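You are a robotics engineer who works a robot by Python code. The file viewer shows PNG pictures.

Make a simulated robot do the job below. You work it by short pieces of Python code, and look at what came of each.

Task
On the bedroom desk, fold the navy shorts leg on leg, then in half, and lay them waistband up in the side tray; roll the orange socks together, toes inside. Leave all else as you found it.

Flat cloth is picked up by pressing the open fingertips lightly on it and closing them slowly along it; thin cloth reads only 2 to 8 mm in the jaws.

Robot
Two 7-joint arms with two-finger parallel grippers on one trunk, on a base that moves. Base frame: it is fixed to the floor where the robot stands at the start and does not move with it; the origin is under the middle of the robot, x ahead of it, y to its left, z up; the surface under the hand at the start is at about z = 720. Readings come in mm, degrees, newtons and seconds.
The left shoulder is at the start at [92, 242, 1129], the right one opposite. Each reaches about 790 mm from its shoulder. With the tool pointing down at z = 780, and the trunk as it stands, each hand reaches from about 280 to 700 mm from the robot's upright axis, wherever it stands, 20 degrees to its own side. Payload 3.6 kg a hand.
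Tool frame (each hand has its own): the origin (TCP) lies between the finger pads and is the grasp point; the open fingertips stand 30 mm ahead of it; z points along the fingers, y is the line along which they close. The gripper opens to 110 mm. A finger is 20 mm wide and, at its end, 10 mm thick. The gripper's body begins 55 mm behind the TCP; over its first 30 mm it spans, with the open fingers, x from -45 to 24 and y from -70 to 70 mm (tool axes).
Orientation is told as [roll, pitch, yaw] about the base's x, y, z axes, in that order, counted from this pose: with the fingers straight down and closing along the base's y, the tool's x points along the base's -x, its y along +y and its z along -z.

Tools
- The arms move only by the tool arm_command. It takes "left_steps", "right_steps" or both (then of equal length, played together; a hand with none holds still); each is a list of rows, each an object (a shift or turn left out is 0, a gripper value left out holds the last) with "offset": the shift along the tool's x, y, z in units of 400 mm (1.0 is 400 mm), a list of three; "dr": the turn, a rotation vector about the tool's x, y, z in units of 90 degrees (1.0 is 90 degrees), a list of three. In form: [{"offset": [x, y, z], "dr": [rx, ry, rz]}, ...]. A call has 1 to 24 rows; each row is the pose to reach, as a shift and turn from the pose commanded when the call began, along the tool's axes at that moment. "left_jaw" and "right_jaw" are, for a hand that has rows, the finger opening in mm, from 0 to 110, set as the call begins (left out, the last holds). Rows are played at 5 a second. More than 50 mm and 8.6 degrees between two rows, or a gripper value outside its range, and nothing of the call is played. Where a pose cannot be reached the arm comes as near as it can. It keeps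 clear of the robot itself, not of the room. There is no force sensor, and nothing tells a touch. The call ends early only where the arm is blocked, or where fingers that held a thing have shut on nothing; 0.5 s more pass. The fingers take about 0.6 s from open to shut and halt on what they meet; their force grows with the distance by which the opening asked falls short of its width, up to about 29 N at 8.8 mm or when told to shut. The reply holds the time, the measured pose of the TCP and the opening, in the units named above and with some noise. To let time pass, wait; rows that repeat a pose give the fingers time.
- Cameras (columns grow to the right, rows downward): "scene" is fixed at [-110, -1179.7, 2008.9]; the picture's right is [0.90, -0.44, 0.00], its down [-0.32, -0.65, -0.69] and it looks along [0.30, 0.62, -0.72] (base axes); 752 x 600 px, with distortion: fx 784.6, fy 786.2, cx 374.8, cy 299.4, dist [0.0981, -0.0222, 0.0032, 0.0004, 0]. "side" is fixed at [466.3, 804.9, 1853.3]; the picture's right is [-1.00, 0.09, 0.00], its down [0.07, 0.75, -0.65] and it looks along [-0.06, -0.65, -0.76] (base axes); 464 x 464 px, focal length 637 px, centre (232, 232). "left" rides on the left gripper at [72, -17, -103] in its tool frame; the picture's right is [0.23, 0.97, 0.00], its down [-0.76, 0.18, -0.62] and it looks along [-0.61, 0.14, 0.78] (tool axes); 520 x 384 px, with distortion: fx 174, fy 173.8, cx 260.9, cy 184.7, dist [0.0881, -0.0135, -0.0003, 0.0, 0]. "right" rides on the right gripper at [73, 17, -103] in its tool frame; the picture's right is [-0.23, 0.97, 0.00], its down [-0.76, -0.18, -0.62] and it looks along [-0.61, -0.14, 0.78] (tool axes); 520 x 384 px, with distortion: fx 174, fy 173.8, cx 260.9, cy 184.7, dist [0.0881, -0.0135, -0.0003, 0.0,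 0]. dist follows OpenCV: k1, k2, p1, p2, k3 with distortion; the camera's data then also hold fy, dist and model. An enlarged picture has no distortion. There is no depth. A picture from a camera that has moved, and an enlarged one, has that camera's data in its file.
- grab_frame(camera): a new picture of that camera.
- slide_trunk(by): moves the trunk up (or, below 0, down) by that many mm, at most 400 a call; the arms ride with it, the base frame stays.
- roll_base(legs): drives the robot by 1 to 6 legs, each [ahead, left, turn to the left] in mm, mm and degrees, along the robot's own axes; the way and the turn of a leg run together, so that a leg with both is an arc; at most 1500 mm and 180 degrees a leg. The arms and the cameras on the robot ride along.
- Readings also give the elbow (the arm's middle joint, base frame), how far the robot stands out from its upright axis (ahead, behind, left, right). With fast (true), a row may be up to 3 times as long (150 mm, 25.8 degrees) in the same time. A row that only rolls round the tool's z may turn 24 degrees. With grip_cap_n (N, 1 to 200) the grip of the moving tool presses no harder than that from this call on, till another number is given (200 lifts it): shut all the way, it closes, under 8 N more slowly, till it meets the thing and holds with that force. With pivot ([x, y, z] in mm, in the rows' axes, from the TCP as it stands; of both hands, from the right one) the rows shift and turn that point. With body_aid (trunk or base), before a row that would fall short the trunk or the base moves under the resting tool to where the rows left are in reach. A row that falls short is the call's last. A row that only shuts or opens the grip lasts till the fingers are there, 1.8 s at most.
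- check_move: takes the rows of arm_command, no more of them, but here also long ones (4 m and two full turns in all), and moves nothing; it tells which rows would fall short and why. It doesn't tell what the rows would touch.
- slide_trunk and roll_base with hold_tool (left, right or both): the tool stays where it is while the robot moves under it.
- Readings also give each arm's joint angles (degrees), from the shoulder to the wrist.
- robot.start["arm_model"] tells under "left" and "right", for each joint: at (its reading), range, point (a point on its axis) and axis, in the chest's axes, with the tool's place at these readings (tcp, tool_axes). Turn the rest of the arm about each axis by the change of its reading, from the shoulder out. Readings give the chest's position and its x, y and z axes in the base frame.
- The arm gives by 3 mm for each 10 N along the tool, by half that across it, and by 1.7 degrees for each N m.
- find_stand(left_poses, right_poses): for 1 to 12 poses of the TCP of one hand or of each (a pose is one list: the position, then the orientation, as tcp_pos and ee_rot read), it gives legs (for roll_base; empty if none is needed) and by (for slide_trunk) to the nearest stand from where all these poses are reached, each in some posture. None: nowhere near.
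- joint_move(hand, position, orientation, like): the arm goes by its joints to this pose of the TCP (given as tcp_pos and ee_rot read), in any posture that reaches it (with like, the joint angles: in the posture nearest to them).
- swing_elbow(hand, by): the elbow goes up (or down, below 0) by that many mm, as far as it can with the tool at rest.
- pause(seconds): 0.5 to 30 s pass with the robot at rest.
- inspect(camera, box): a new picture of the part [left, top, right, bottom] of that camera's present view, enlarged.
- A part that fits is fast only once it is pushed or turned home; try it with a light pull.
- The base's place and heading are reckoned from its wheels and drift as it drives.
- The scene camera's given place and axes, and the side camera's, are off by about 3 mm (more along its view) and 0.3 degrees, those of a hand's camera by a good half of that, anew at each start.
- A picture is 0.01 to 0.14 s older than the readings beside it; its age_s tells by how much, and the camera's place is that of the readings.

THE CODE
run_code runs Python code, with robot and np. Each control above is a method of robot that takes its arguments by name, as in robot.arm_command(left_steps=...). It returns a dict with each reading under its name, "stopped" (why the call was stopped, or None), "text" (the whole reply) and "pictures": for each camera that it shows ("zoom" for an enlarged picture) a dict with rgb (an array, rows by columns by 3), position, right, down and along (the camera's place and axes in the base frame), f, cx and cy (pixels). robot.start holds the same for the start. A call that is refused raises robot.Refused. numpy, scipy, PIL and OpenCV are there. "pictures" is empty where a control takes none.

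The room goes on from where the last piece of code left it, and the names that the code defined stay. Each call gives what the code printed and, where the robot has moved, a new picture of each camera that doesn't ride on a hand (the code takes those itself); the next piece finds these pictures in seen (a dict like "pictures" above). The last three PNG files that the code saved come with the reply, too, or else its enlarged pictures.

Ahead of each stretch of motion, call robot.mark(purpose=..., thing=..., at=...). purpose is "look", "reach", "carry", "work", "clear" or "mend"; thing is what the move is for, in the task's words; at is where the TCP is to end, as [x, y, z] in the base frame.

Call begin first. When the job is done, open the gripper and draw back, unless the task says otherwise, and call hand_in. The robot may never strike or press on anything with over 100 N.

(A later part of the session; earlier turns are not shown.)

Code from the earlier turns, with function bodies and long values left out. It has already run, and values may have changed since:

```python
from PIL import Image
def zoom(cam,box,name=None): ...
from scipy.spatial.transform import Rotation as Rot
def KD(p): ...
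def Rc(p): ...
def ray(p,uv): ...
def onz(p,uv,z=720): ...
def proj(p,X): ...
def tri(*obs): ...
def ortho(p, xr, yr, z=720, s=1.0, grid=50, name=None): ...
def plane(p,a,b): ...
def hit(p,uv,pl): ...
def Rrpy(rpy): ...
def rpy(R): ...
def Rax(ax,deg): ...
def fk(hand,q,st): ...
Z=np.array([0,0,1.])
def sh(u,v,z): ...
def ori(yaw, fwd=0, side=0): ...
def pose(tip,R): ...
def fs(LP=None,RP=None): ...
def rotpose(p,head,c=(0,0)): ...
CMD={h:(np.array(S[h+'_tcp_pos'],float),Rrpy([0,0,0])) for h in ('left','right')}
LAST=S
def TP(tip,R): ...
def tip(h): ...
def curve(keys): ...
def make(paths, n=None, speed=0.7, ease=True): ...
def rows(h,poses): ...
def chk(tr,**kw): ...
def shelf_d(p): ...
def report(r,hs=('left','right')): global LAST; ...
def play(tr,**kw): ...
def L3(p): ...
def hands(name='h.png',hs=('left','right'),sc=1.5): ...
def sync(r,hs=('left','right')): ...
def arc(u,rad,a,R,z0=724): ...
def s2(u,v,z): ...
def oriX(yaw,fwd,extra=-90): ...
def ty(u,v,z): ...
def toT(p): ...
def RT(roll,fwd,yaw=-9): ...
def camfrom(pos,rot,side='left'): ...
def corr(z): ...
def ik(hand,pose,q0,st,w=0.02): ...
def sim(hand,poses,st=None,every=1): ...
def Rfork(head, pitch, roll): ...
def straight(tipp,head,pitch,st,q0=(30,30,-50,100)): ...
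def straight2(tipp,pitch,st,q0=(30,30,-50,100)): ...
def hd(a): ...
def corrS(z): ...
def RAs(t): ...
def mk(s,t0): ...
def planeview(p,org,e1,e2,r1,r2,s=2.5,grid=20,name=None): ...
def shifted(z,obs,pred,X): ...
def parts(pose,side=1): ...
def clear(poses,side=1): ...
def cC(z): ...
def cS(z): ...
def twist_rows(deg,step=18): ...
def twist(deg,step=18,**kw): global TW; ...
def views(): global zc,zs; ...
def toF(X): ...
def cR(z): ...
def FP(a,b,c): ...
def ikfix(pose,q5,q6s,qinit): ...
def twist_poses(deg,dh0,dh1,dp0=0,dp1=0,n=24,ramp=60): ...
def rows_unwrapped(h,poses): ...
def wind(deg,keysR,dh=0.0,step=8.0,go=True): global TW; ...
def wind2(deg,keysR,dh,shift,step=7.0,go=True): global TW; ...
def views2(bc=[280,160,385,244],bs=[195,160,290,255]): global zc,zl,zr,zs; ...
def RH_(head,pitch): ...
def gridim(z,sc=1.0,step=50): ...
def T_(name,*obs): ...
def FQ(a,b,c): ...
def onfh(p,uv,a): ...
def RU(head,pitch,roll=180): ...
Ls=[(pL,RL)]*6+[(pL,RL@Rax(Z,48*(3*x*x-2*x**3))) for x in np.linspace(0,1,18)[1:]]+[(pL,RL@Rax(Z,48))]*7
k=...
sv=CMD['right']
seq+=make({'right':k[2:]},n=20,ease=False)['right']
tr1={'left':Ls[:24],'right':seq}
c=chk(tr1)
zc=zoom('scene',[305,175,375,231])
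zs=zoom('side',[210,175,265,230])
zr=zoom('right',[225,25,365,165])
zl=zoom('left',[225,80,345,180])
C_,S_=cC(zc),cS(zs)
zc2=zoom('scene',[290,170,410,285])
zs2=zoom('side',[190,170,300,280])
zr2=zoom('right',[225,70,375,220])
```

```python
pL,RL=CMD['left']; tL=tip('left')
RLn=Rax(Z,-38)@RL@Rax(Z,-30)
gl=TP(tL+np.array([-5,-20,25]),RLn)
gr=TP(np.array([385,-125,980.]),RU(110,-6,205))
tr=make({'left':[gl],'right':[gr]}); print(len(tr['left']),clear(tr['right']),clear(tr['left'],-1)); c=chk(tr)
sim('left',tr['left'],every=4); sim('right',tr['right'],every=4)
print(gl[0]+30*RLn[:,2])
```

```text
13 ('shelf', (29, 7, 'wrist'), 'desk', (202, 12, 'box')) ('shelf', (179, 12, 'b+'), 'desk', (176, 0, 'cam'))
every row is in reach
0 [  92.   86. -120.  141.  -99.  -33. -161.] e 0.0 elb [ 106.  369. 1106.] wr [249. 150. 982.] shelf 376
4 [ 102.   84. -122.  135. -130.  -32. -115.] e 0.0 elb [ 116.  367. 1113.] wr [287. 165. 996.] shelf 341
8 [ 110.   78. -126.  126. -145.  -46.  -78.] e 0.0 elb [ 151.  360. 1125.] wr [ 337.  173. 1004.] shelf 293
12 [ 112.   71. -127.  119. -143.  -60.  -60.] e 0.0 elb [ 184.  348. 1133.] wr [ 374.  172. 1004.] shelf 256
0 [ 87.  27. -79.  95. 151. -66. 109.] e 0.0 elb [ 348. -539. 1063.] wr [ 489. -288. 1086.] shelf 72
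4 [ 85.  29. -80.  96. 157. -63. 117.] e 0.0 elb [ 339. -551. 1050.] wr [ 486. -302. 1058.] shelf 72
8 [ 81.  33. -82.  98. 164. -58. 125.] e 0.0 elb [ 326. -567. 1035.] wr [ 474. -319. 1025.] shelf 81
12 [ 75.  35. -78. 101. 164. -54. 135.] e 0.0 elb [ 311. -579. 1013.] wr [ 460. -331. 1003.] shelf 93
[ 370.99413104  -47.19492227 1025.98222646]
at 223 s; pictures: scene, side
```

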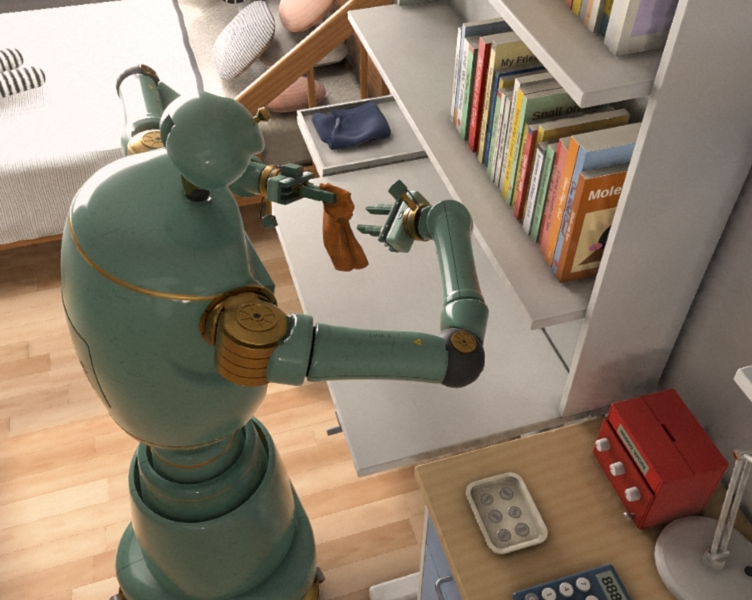

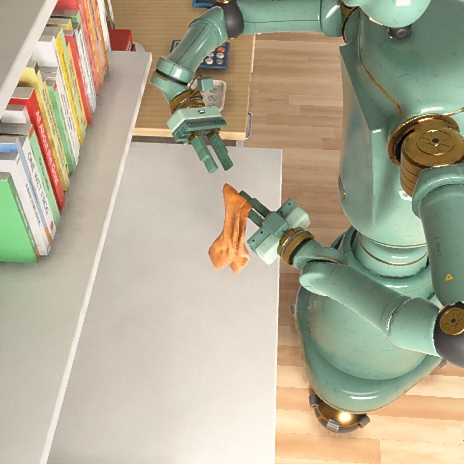

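```python
gl=TP(tL+np.array([6,-16,25]),RLn)
gr=TP(np.array([383,-125,980.]),RU(109,-6,205))
tr=make({'left':[gl],'right':[gr]},n=11); print(clear(tr['right'])); c=chk(tr)
if 'every row' in c['text']:
    robot.mark(purpose='reach',thing='orange socks: toes',at=L3(gr[0]))
    r=play(tr)
def box(cam,X,half):
    p=seen[cam] if cam in seen else None
    if cam in('left','right'): p=robot.grab_frame(camera=cam)['pictures'][cam]
    u=proj(p,np.asarray(X,float)); H,W=p['rgb'].shape[:2]; hw=half*W/max(W,H); hh=half*H/max(W,H)
    x0=int(np.clip(u[0]-hw,0,W-2*hw)); y0=int(np.clip(u[1]-hh,0,H-2*hh))
    return [x0,y0,int(x0+2*hw),int(y0+2*hh)]
def look(X,hc=50,hs=38,hr=90,hl=90):
    global zc,zs,zr,zl,C_,S_
    zc=zoom('scene',box('scene',X,hc)); zs=zoom('side',box('side',X,hs)); zr=zoom('right',box('right',X,hr)); zl=zoom('left',box('left',X,hl))
    C_,S_=cC(zc),cS(zs)
    Image.fromarray(gridim(zc)).save('z2.png'); Image.fromarray(gridim(zs,1.5)).save('zs.png')
    Image.fromarray(np.hstack([gridim(zl,1.5),gridim(zr,1.5)])).save('zl.png')
look([368,-70,985])
```

```text
('shelf', (31, 5, 'wrist'), 'desk', (202, 10, 'box'))
every row is in reach
left tcp [ 382.5  -12.4 1023.2] rot [-97.0, -36.8, 3.1] tip [ 381.9  -42.3 1026.1] err [0.  1.  0.2] [ 0.2 -0.  -0.2] w 3.8 elb [188.9, 345.1, 1135.3] q [110.9, 69.9, -126.3, 116.0, -142.8, -62.2, -58.7]
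right tcp [ 393.4 -153.1  983. ] rot [-76.4, 64.5, -148.8] tip [ 383.7 -124.9  980. ] err [ 0.7  0.1 -0.1] [ 0.2 -0.1 -0.1] w 33.6 elb [297.0, -575.0, 988.9] q [68.1, 34.0, -70.0, 102.3, 155.3, -55.8, 142.4]
t 225.6 base [-30.0, -184.2, 0.2] chest [42.3, -182.7, 1134.7]
["left joints allow a turn about the tool's z of: [120.0, -240.0]", "right joints allow a turn about the tool's z of: [30.0, -340.0]"]
at 226 s; pictures: scene, side, z2.png, zs.png, zl.png
```

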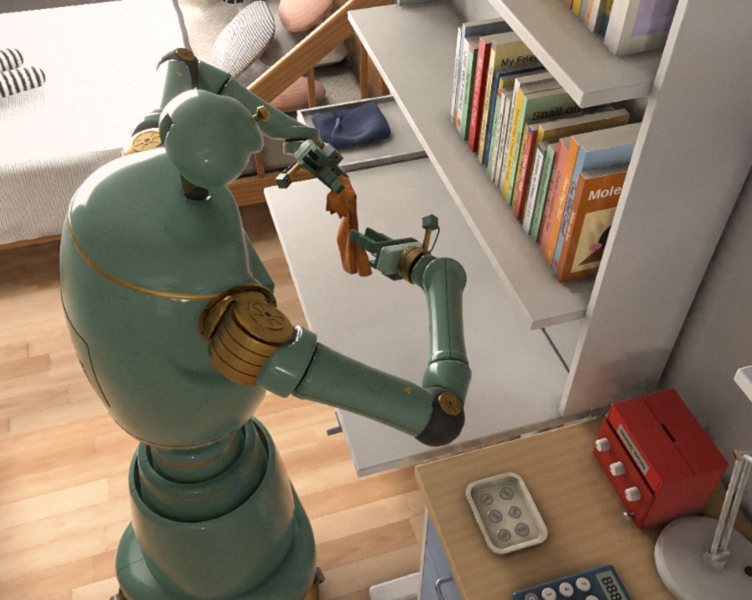

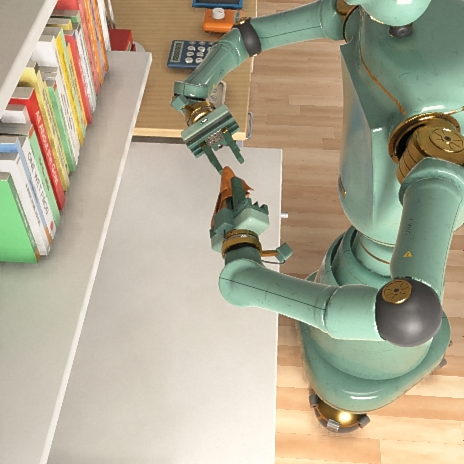

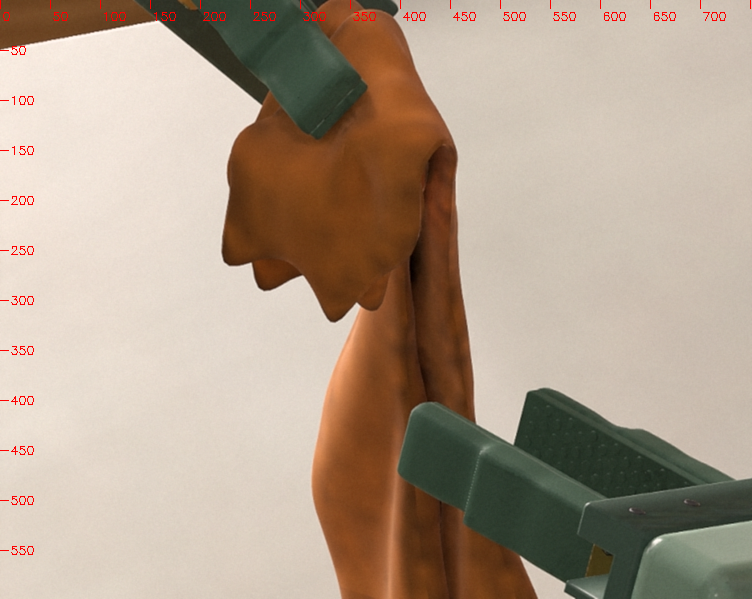

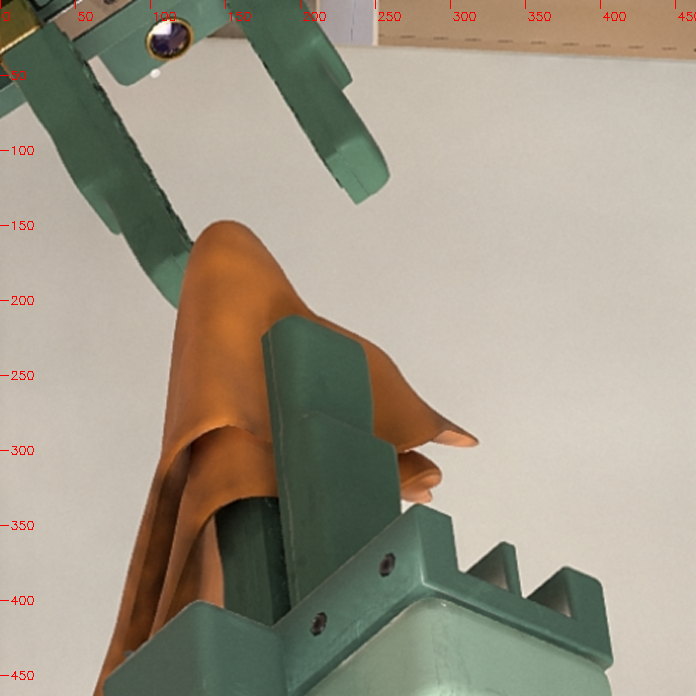

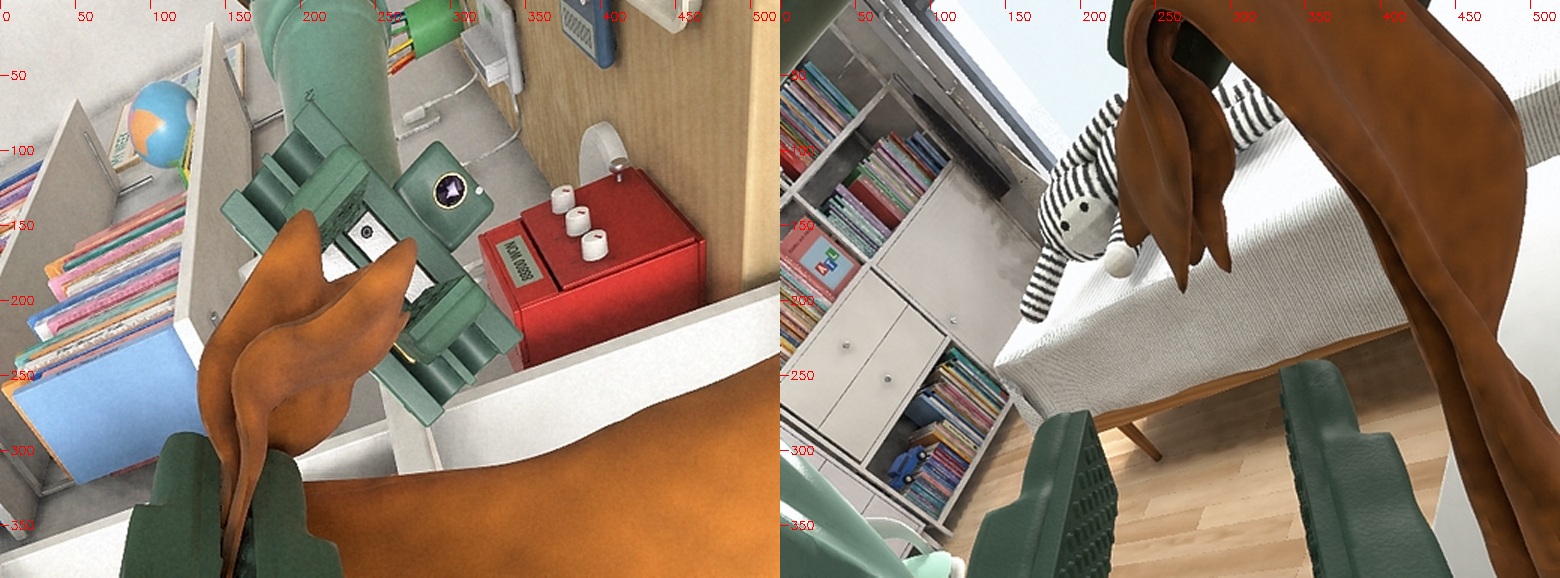

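```python
pr=np.array(LAST['right_tcp_pos']);Rr=Rrpy(LAST['right_ee_rot'])
def T2(name,*obs):
    X,res=tri(*obs); print(name,X,'tool',(Rr.T@(X-pr)).round(),res); return X
a2=T2('A instep horn',(C_,(335,320)),(zr,(269,195)))
b2=T2('B instep horn',(C_,(375,309)),(zr,(300,181)))
a1=T2('A sole horn',(C_,(226,263)),(zr,(237,164)),(S_,(319,294)))
T2('   +left',(C_,(226,263)),(zr,(237,164)),(S_,(319,294)),(zl,(203,139)))
b1=T2('B sole horn',(C_,(262,290)),(S_,(292,320)),(zl,(273,158)))
sh=T2('A instep shoulder',(C_,(415,240)),(zr,(262,125)))
fo=T2('fold instep',(C_,(440,143)),(zr,(250,8)),(S_,(150,150)))
ss=T2('A sole shoulder',(C_,(232,150)),(zl,(132,250)))
print(Rr.round(2))
```

```text
A instep horn [365.1 -64.1 978.6] tool [ 5. -0. 93.] [1.0, 1.0]
B instep horn [377.7 -62.  976.3] tool [ 8. 12. 91.] [1.1, 1.1]
A sole horn [344.9 -44.1 990.6] tool [ 13. -18. 117.] [2.4, 5.7, 4.6]
   +left [344.6 -44.2 992. ] tool [ 14. -19. 117.] [2.7, 6.7, 3.5, 2.9]
B sole horn [352.  -47.2 981. ] tool [  7.  -8. 113.] [1.2, 1.7, 2.6]
A instep shoulder [ 385.2  -72.9 1004.6] tool [34.  4. 76.] [0.3, 0.3]
fold instep [ 396.1  -70.4 1032.7] tool [64.  3. 72.] [2.0, 5.7, 4.6]
A sole shoulder [ 354.1  -25.9 1014.3] tool [ 42. -15. 129.] [2.3, 2.3]
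[[ 0.37  0.87 -0.32]
 [ 0.22  0.25  0.94]
 [ 0.9  -0.42 -0.1 ]]
at 226 s; pictures: none, as the robot has not moved
```

```python
sync(LAST,('right',)); pr,Rr=CMD['right']
Rn=Rr@Rax([1,0,0],14)@Rax([0,1,0],5)
tgt=pr+Rr@[25,-7,112]
k=[TP(tgt-52*Rn[:,2],Rn),TP(tgt-26*Rn[:,2],Rn),TP(tgt,Rn)]
tr=make({'right':k},n=9); print(clear(tr['right']),Rn[:,2].round(2),tgt.round()); c=chk(tr)
if 'every row' in c['text']:
    robot.mark(purpose='reach',thing='orange socks: toes',at=L3(k[-1][0]))
    r=play(tr)
look([368,-62,995],hr=80)
```

```text
('shelf', (18, 4, 'wrist'), 'desk', (194, 4, 'box')) [-0.49  0.87  0.08] [360. -44. 997.]
every row is in reach
right tcp [374.6 -69.3 995.3] rot [-100.1, 64.1, -159.5] tip [359.8 -43.3 997.6] err [-0.5  0.6  0.6] [-0.2 -0.2  0.2] w 33.6 elb [305.8, -469.9, 937.8] q [60.6, 13.3, -61.0, 88.3, 155.8, -69.8, 146.6]
t 228.3 base [-30.0, -184.2, 0.2] chest [42.6, -182.7, 1133.7]
["right joints allow a turn about the tool's z of: [30.0, -200.0]"]
at 228 s; pictures: scene, side, z2.png, zs.png, zl.png
```

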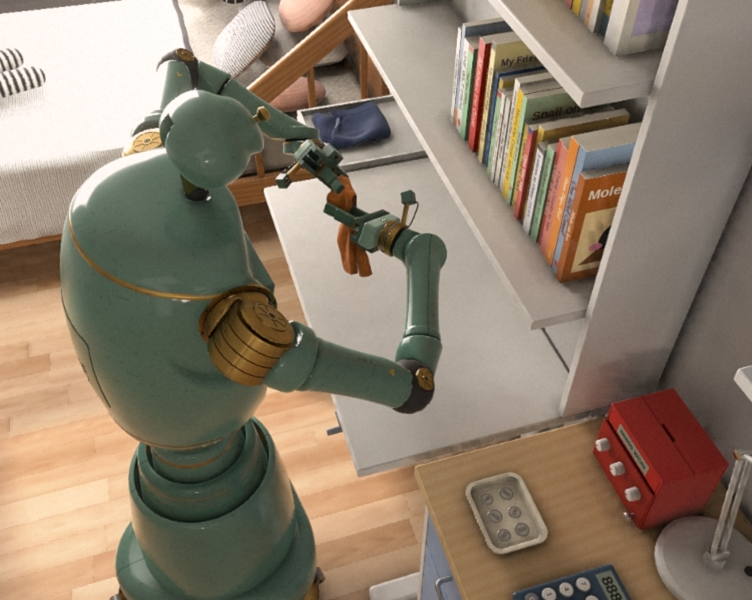

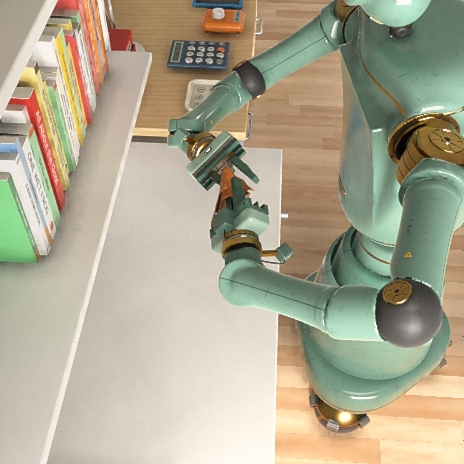

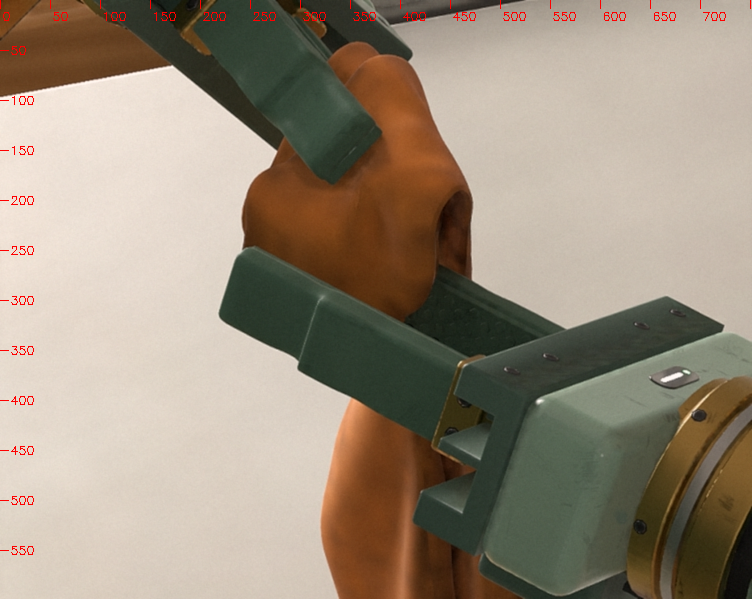

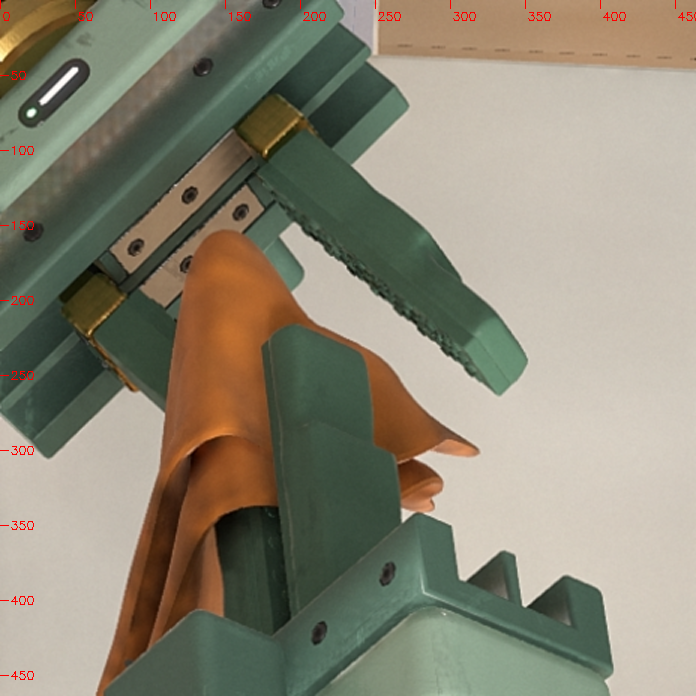

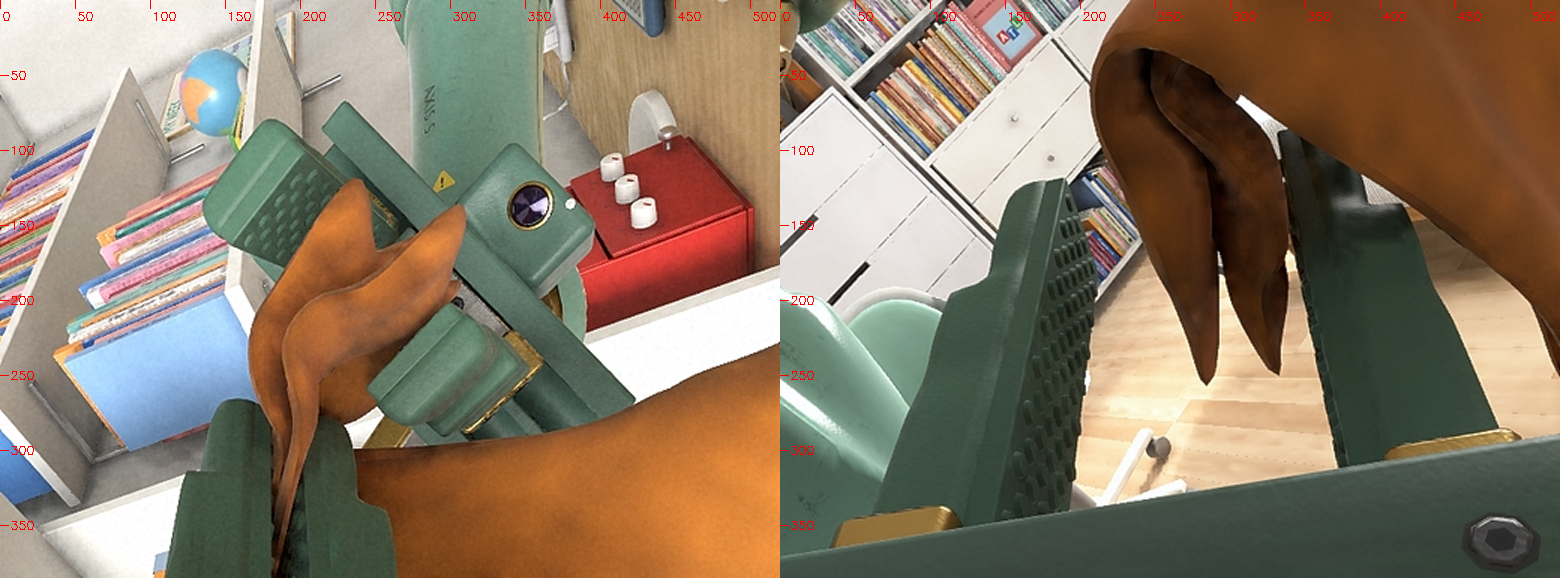

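```python
robot.mark(purpose='work',thing='orange socks: grip both toes',at=L3(CMD['right'][0]))
r=play({'right':[CMD['right']]},right_jaw=0,grip_cap_n=25)
zr=zoom('right',[190,60,370,200],'zr.png'); zl=zoom('left',[200,80,380,215],'zl.png')
G=np.array([392.,-62,1078])
pL,RL=CMD['left']
RW0=RU(88,0,205)
def LU(head,pitch,roll=0): return Rfork(head,pitch,roll)
print('left roll now',[ (a,np.degrees(Rot.from_matrix(LU(-91,5,a).T@RL).magnitude()).round()) for a in (120,127,135,-127)])
kL=[(pL-45*RL[:,2],RL),TP([384,40,1000],LU(-90,2,105)),TP([388,60,915],LU(-88,-2,55)),TP([392,45,858],LU(-88,-4,0))]
kR=[CMD['right'],TP([364,-47,1006],CMD['right'][1]),TP([380,-56,1050],RU(101,2,205)),TP(G,RW0)]
tr=make({'left':kL,'right':kR},n=23); print(clear(tr['right']),clear(tr['left'],-1)); c=chk(tr)
sim('left',tr['left'],every=4); sim('right',tr['right'],every=4)
```

```text
right tcp [374.3 -69.4 994.9] rot [-100.7, 64.2, -160.2] tip [359.6 -43.4 997.3] err [-0.8  0.5  0.2] [ 0.  -0.2  0. ] w 3.8 elb [305.0, -471.1, 936.9] q [60.3, 13.4, -60.8, 88.5, 155.7, -69.6, 146.4]
t 229.7 base [-30.0, -184.2, 0.2] chest [42.6, -182.6, 1133.7]
["right joints allow a turn about the tool's z of: [30.0, -200.0]"]
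left roll now [(120, np.float64(7.0)), (127, np.float64(1.0)), (135, np.float64(8.0)), (-127, np.float64(106.0))]
('shelf', (44, 5, 'wrist'), 'desk', (198, 1, 'box')) ('shelf', (171, 5, 'box'), 'desk', (71, 22, 'box'))
every row is in reach
0 [ 112.   73. -127.  114. -144.  -67.  -55.] e 0.0 elb [ 176.  350. 1133.] wr [ 386.  200. 1002.] shelf 249
4 [ 115.   77. -131.  108. -146.  -76.  -33.] e 0.0 elb [ 152.  359. 1132.] wr [384. 253. 995.] shelf 259
8 [ 114.   76. -137.  103. -145.  -79.  -11.] e 0.0 elb [ 158.  357. 1131.] wr [381. 272. 966.] shelf 265
12 [ 110.   70. -142.   98. -140.  -81.    9.] e 0.0 elb [ 184.  347. 1126.] wr [380. 280. 925.] shelf 267
16 [ 107.   65. -147.   94. -135.  -82.   29.] e 0.0 elb [ 209.  335. 1121.] wr [381. 277. 896.] shelf 266
20 [ 104.   61. -147.   92. -132.  -82.   47.] e 0.0 elb [ 224.  326. 1113.] wr [383. 269. 878.] shelf 262
22 [ 103.   60. -147.   91. -131.  -81.   54.] e 0.0 elb [ 229.  323. 1111.] wr [384. 264. 873.] shelf 261
0 [ 60.  13. -61.  88. 156. -70. 146.] e 0.0 elb [ 305. -470.  937.] wr [ 468. -235.  979.] shelf 100
4 [ 61.  14. -61.  88. 156. -70. 147.] e 0.0 elb [ 307. -472.  940.] wr [ 470. -237.  985.] shelf 98
8 [ 61.  18. -60.  97. 149. -58. 149.] e 0.0 elb [ 305. -494.  944.] wr [ 453. -253. 1008.] shelf 112
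12 [ 64.  24. -62. 108. 135. -40. 156.] e 0.0 elb [ 308. -524.  962.] wr [ 424. -271. 1041.] shelf 138
16 [ 70.  28. -67. 113. 124. -28. 164.] e 0.0 elb [ 315. -544.  989.] wr [ 405. -278. 1061.] shelf 156
20 [ 81.  31. -77. 118. 115. -13. 172.] e 0.0 elb [ 328. -562. 1035.] wr [ 390. -281. 1074.] shelf 170
22 [ 88.  33. -85. 119. 114.  -5. 172.] e 0.0 elb [ 335. -567. 1067.] wr [ 384. -282. 1078.] shelf 176
at 230 s; pictures: scene, side, zr.png, zl.png
```

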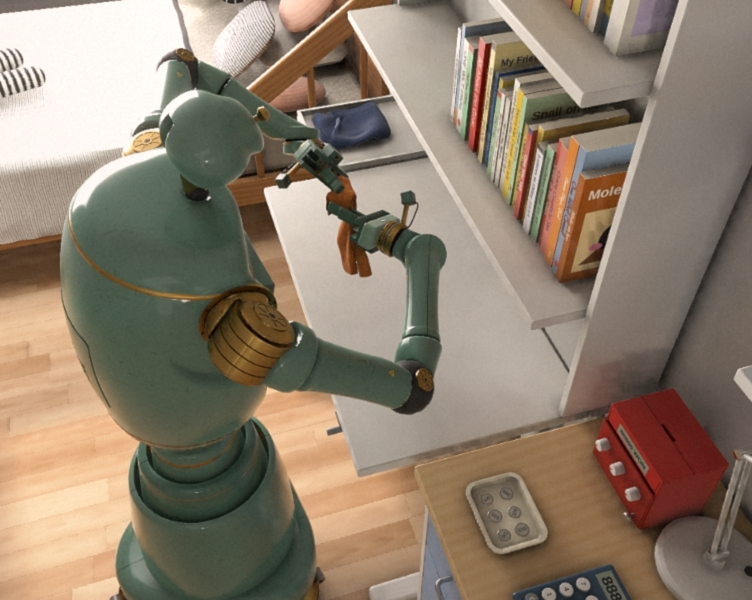

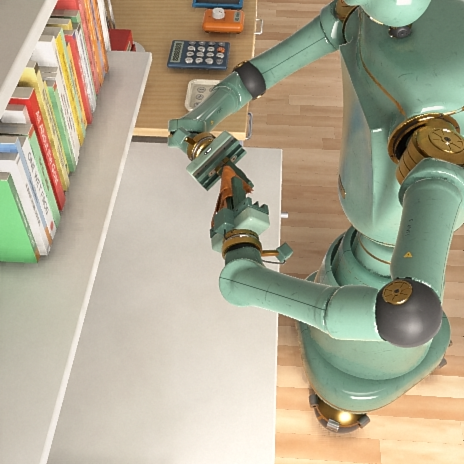

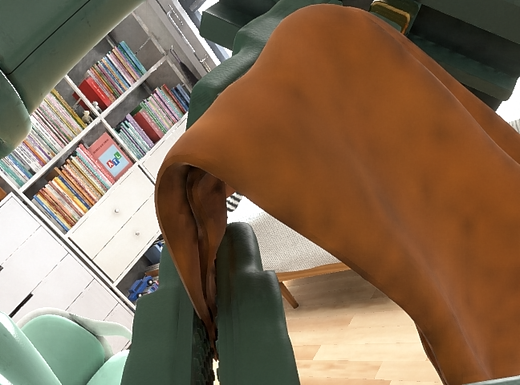

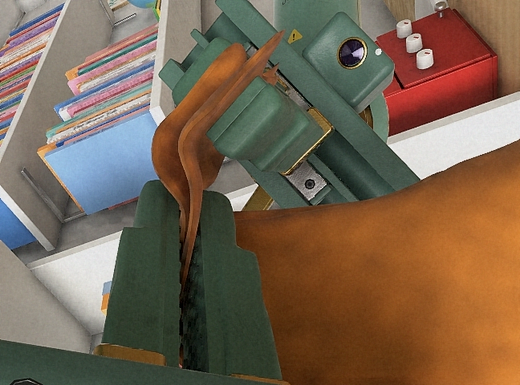

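```python
G=np.array([392.,-62,1078]); RW0=RU(95,16,197)
kL=[TP([404,-50,1021],LU(-91,4,100)),TP([420,-58,997],LU(-90,3,58)),TP([414,-62,965],LU(-89,1,22)),TP([412,-66,895],LU(-88,0,0))]
kR=[TP([362,-45,1003],RU(116,8,205)),TP([368,-49,1020],RU(109,12,203)),TP([380,-56,1050],RU(101,15,200)),TP(G,RW0)]
tr=make({'left':kL,'right':kR},n=22); tr={h:[CMD[h]]+v for h,v in tr.items()}
print(clear(tr['right']),clear(tr['left'],-1)); c=chk(tr)
sim('left',tr['left'],every=6); sim('right',tr['right'],every=6)
from scipy.spatial.distance import cdist
def fingerpts(ps,w):
    p,R=ps; return np.array([p+R@[a,s*(w/2+b),zz] for s in(-1,1) for a in(-10,10) for b in (0,11) for zz in np.arange(-50,31,8)])
print([int(cdist(fingerpts(a,min(40,4+6*i)),fingerpts(b,4)).min()) for i,(a,b) in enumerate(zip(tr['left'],tr['right']))])
```

```text
('shelf', (49, 0, 'wrist'), 'desk', (197, 4, 'box')) ('shelf', (122, 17, 'b-'), 'desk', (100, 22, 'box'))
every row is in reach
0 [ 111.   70. -126.  116. -143.  -62.  -59.] e 0.0 elb [ 190.  345. 1134.] wr [ 385.  176. 1004.] shelf 246
6 [ 115.   64. -131.  112. -138.  -63.  -31.] e 0.0 elb [ 215.  331. 1147.] wr [ 409.  169. 1005.] shelf 222
12 [ 116.   58. -137.  108. -131.  -65.    3.] e 0.0 elb [ 241.  314. 1154.] wr [420. 161. 985.] shelf 210
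18 [ 115.   54. -144.  107. -125.  -65.   32.] e 0.0 elb [ 258.  301. 1154.] wr [409. 157. 954.] shelf 220
22 [ 106.   48. -145.  101. -120.  -68.   42.] e 0.0 elb [ 280.  283. 1123.] wr [404. 154. 895.] shelf 224
0 [ 60.  13. -61.  88. 156. -70. 146.] e 0.0 elb [ 305. -470.  937.] wr [ 468. -235.  979.] shelf 100
6 [ 57.  14. -59.  91. 154. -65. 144.] e 0.0 elb [ 293. -476.  924.] wr [ 456. -242.  972.] shelf 111
12 [ 53.  16. -55.  97. 149. -56. 140.] e 0.0 elb [ 277. -485.  909.] wr [ 437. -253.  975.] shelf 128
18 [ 51.  18. -52. 105. 141. -43. 138.] e 0.0 elb [ 269. -497.  906.] wr [ 418. -266.  997.] shelf 145
22 [ 52.  19. -52. 109. 135. -35. 139.] e 0.0 elb [ 273. -505.  912.] wr [ 410. -273. 1017.] shelf 151
[10, 9, 8, 11, 11, 12, 14, 16, 18, 22, 22, 23, 25, 29, 34, 41, 49, 58, 72, 91, 113, 134, 152]
at 230 s; pictures: scene, side
```

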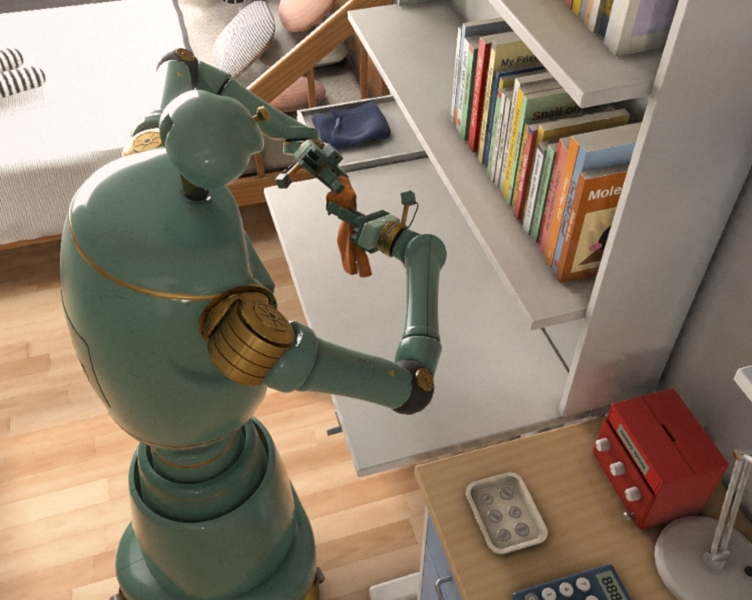

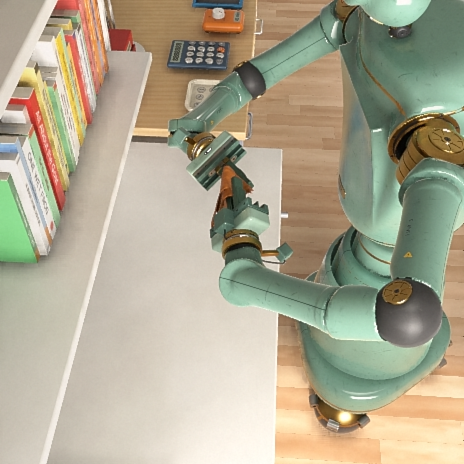

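```python
robot.mark(purpose='reach',thing='orange socks: cuffs',at=L3(kL[-1][0]))
r=play(tr,left_jaw=22)
look([400,-55,960],hc=85,hs=62,hr=130,hl=150)
```

```text
left tcp [410.5 -35.7 895.5] rot [47.2, 89.8, 139.1] tip [411.5 -65.7 895.4] err [-0.5  0.3  0.5] [ 0.1  0.2 -0.1] w 22.1 elb [256.8, 301.9, 1098.2] q [98.3, 54.5, -132.0, 101.6, -133.0, -62.2, 48.8]
right tcp [ 394.   -90.6 1070.6] rot [-135.0, 67.0, 142.6] tip [ 391.4  -61.9 1078.9] err [-0.5  0.1  0.9] [ 0.1 -0.3  0.1] w 3.8 elb [275.1, -505.9, 912.0] q [52.6, 19.5, -52.2, 109.5, 134.9, -34.9, 138.9]
t 235.0 base [-30.0, -184.2, 0.2] chest [43.3, -182.5, 1132.2]
["left joints allow a turn about the tool's z of: [240.0, -130.0]", "right joints allow a turn about the tool's z of: [60.0, -230.0]"]
at 236 s; pictures: scene, side, z2.png, zs.png, zl.png
```

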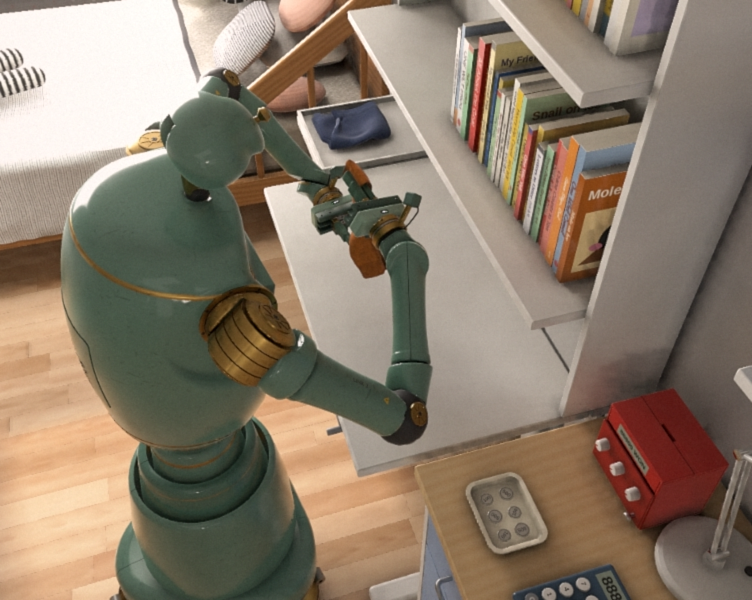

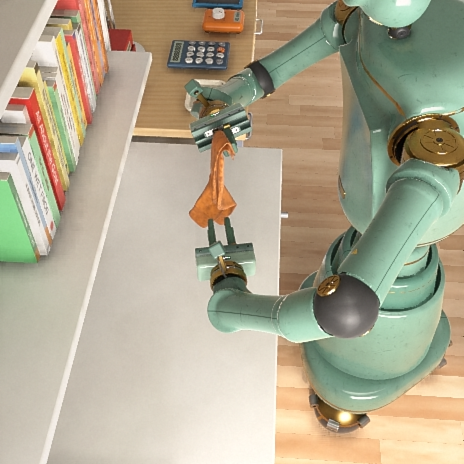

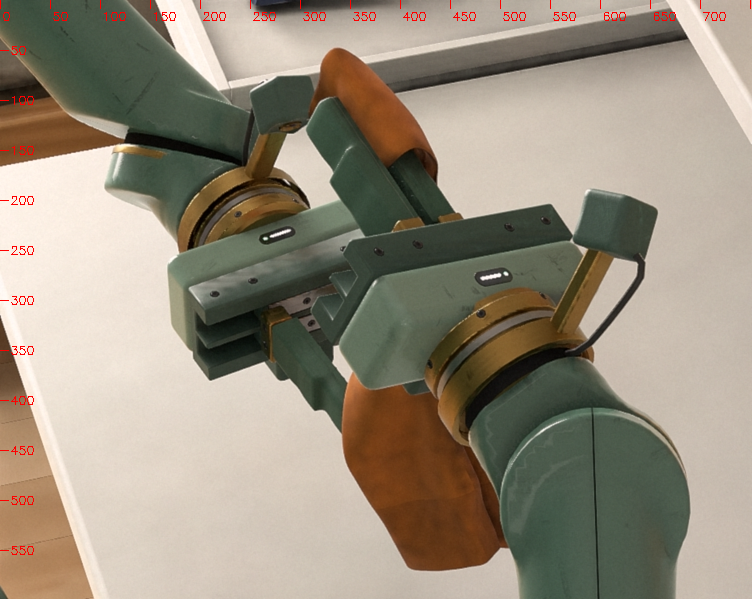

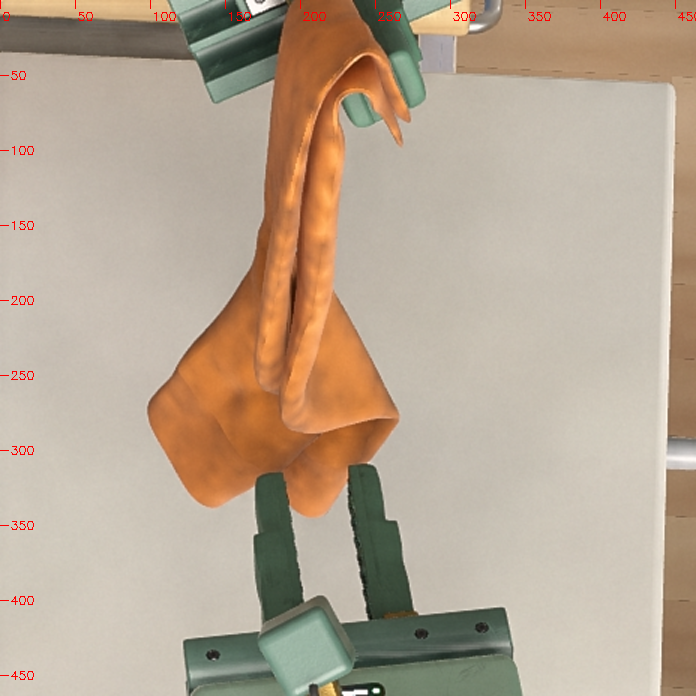

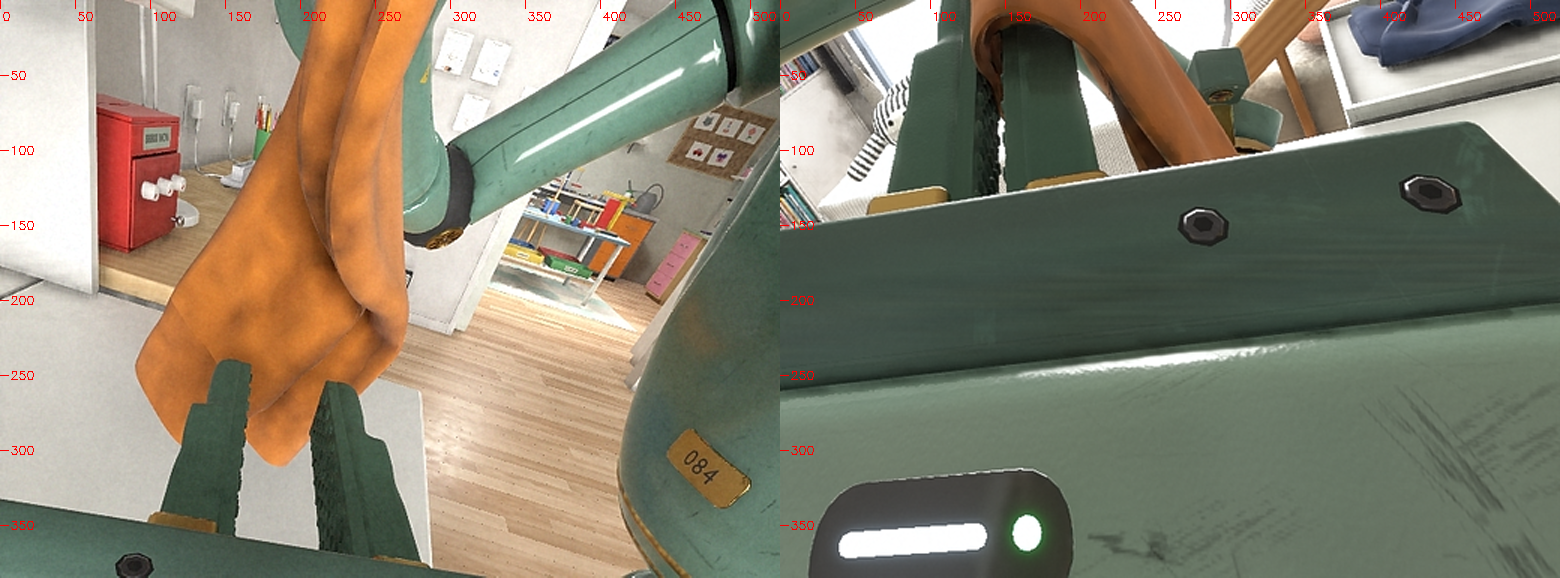

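```python
zs=zoom('side',[160,125,275,240]); zc=zoom('scene',[310,205,410,285]); zl=zoom('left',[120,0,380,290]); zr=zoom('right',[170,60,370,200])
C_,S_=cC(zc),cS(zs)
Image.fromarray(gridim(zs,2)).save('zs.png'); Image.fromarray(np.hstack([gridim(zl,1.6),gridim(zr,1.6)])).save('zl.png'); Image.fromarray(gridim(zc)).save('z2.png')
```

```text
at 238 s; pictures: zs.png, zl.png, z2.png
```

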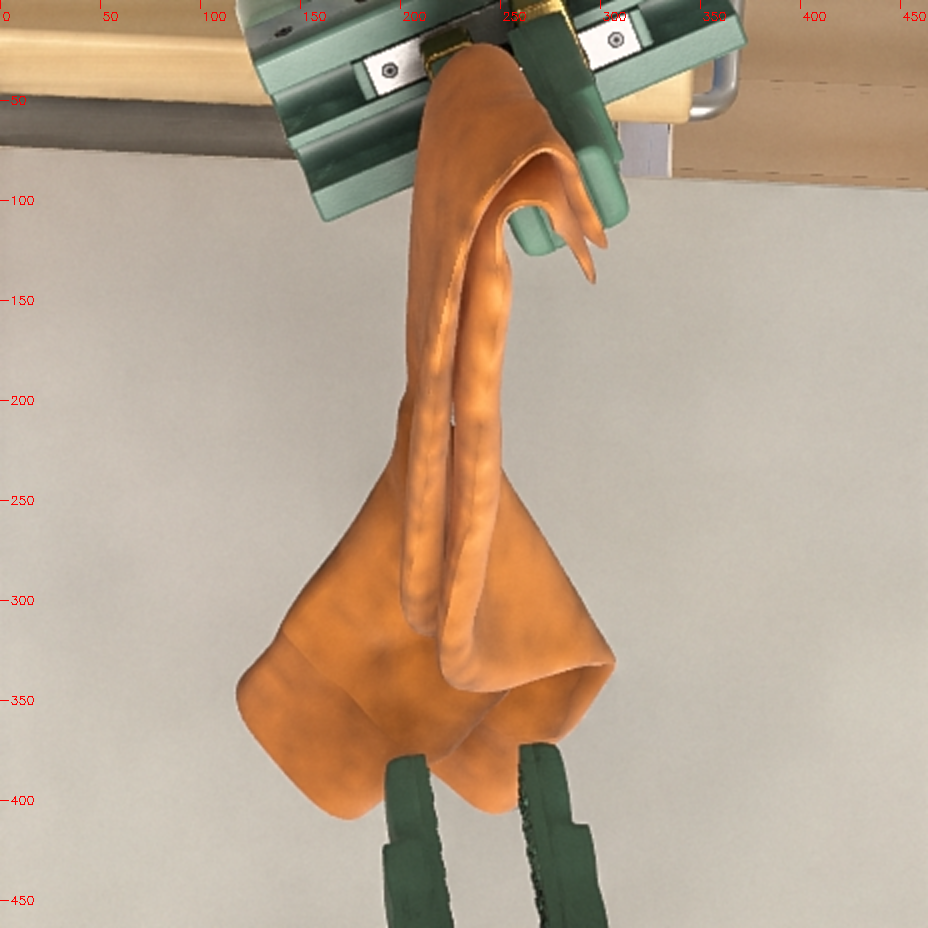

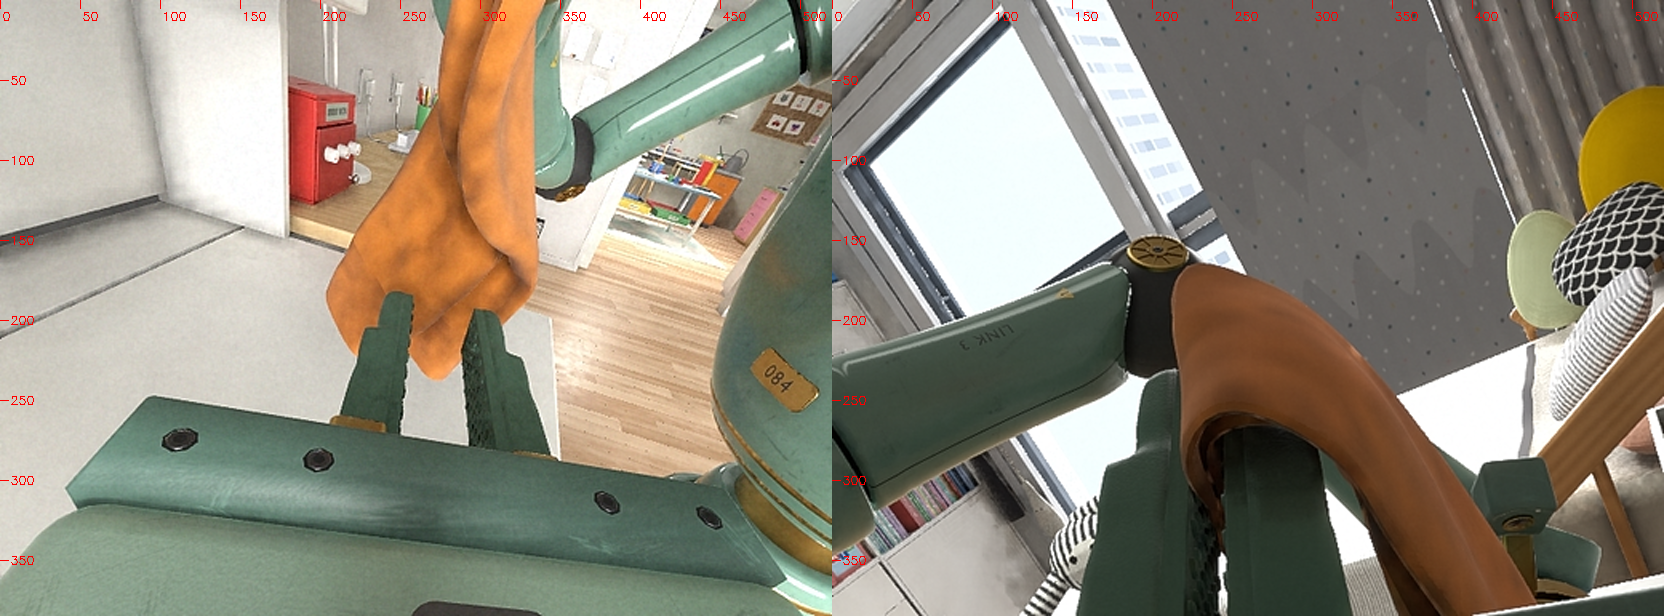

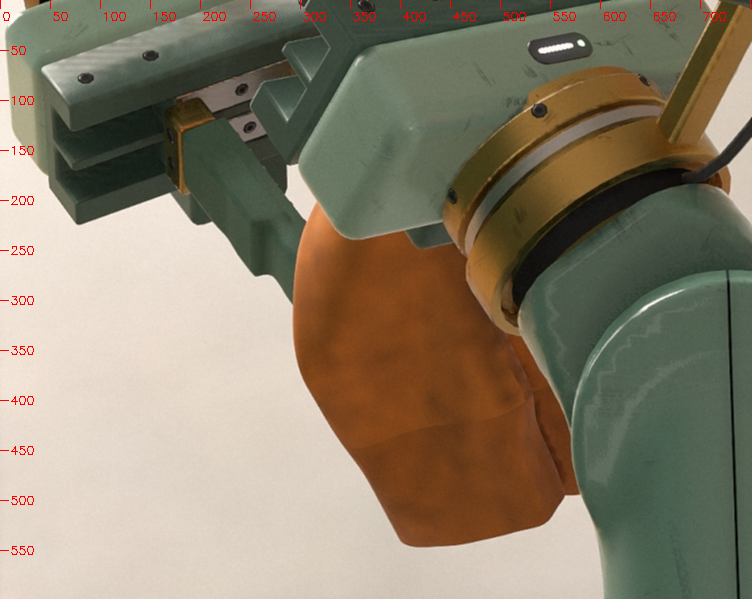

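```python
def T3(name,*obs):
    X,res=tri(*obs); print(name,X,res); return X
T3('A cuff far',(S_,(120,347)),(zl,(205,185)))
T3('A cuff near',(S_,(175,408)),(zl,(232,226)))
T3('B cuff near',(S_,(250,405)),(zl,(272,235)),(C_,(408,545)))
T3('B cuff near (scene+side)',(S_,(250,405)),(C_,(408,545)))
T3('B heel curl',(S_,(305,331)),(zl,(335,172)),(C_,(295,345)))
T3('B heel fold',(S_,(228,340)),(zl,(305,157)))
T3('A heel fold',(S_,(207,310)),(zl,(287,120)))
T3('A cuff band far',(S_,(140,316)),(zl,(220,153)))
print('B far corner on x..',[onz(C_,(560,503),z).round() for z in (800,815,830,845)])
print(tip('left'),tip('right'))
zs_=zoom('side',[195,120,255,180],'zs.png')
```

```text
A cuff far [ 467.8 -125.9  862.2] [0.1, 0.1]
A cuff near [439.3 -95.1 846.7] [2.2, 2.2]
B cuff near [ 399.6 -106.9  833.9] [2.8, 3.9, 3.6]
B cuff near (scene+side) [ 399.1 -105.2  831.3] [2.1, 2.1]
B heel curl [372.9 -89.6 908.4] [3.3, 4.4, 3.0]
B heel fold [408.3 -63.1 927.3] [6.2, 6.2]
A heel fold [419.5 -75.1 939. ] [4.1, 4.1]
A cuff band far [ 456.  -114.1  897.4] [0.4, 0.4]
B far corner on x.. [array([458., -80., 800.]), array([451., -94., 815.]), array([ 444., -107.,  830.]), array([ 437., -121.,  845.])]
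[412. -66. 895.] [ 392.  -62. 1078.]
at 238 s; pictures: zs.png
```

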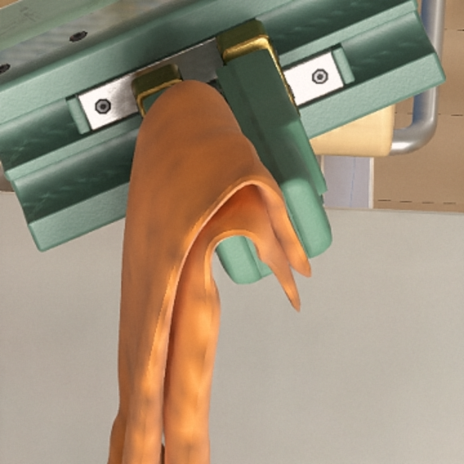

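```python
def twrows(deg,step=20):
    n=int(np.ceil(abs(deg)/step)); return [{'offset':[0,0,0],'dr':[0,0,float(deg*(i+1)/n/90)]} for i in range(n)]
for dg in (-300,-340,-440):
    try: print(dg,robot.check_move(right_steps=twrows(dg))['text'])
    except robot.Refused as e: print(dg,'refused',e)
```

```text
-300 every row is in reach
-340 every row is in reach
-440 refused -4.666666666666667 is not a number from -4.44444 to 4.44444
at 238 s; pictures: scene, side
```

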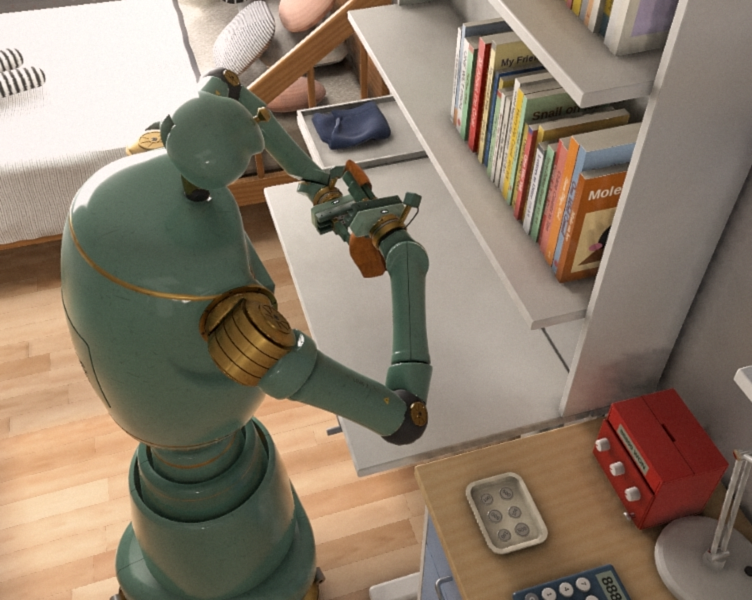

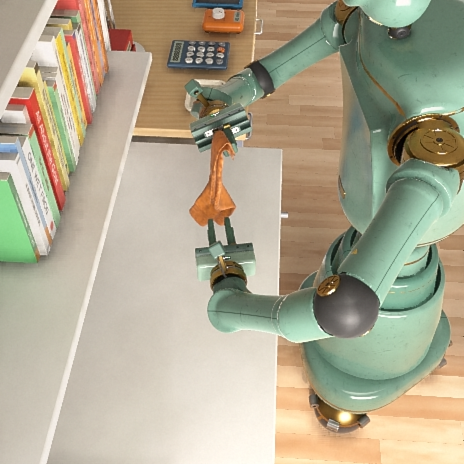

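```python
def twrows(deg,step=22):
    n=int(np.ceil(abs(deg)/step)); out=[]
    for i in range(n):
        a=deg*(i+1)/n
        if a<-395: a+=360
        out.append({'offset':[0,0,0],'dr':[0,0,float(a/90)]})
    return out
for dg in (-390,-450,-520):
    try: print(dg,robot.check_move(right_steps=twrows(dg))['text'])
    except robot.Refused as e: print(dg,'refused',e)
gC=TP([431,-136,873],LU(-80,8,0))
kL=[TP([421,-70,868],LU(-84,4,0)),gC]
tr=make({'left':kL},n=7); print(clear(tr['left'],-1)); c=chk(tr); sim('left',tr['left'],every=3)
```

```text
-390 right hand would fall short: row 16, 17, 18 (row 16: the arm would meet the robot's body; short by 0.0 mm and 5.0 degrees; another posture of the arm reaches the last pose; with body_aid the robot looks for a place from which the rows are in reach)
-450 right hand would fall short: row 17, 18, 19 (row 17: the arm would meet the robot's body; short by 0.0 mm and 22.0 degrees; another posture of the arm reaches the last pose; with body_aid the robot looks for a place from which the rows are in reach)
-520 right hand would fall short: row 16, 17, 18, 19 (row 16: the arm would meet the robot's body; short by 0.0 mm and 5.0 degrees; another posture of the arm reaches the last pose; with body_aid the robot looks for a place from which the rows are in reach)
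('shelf', (155, 0, 'b-'), 'desk', (62, 4, 'box'))
every row is in reach
0 [  94.   53. -130.   99. -131.  -64.   46.] e 0.0 elb [ 260.  298. 1085.] wr [403. 153. 878.] shelf 225
3 [  87.   50. -125.   96. -124.  -64.   39.] e 0.0 elb [ 266.  285. 1056.] wr [397. 133. 848.] shelf 228
6 [  83.   45. -121.   98. -118.  -58.   30.] e 0.0 elb [ 281.  262. 1036.] wr [393.  79. 842.] shelf 223
at 238 s; pictures: scene, side
```

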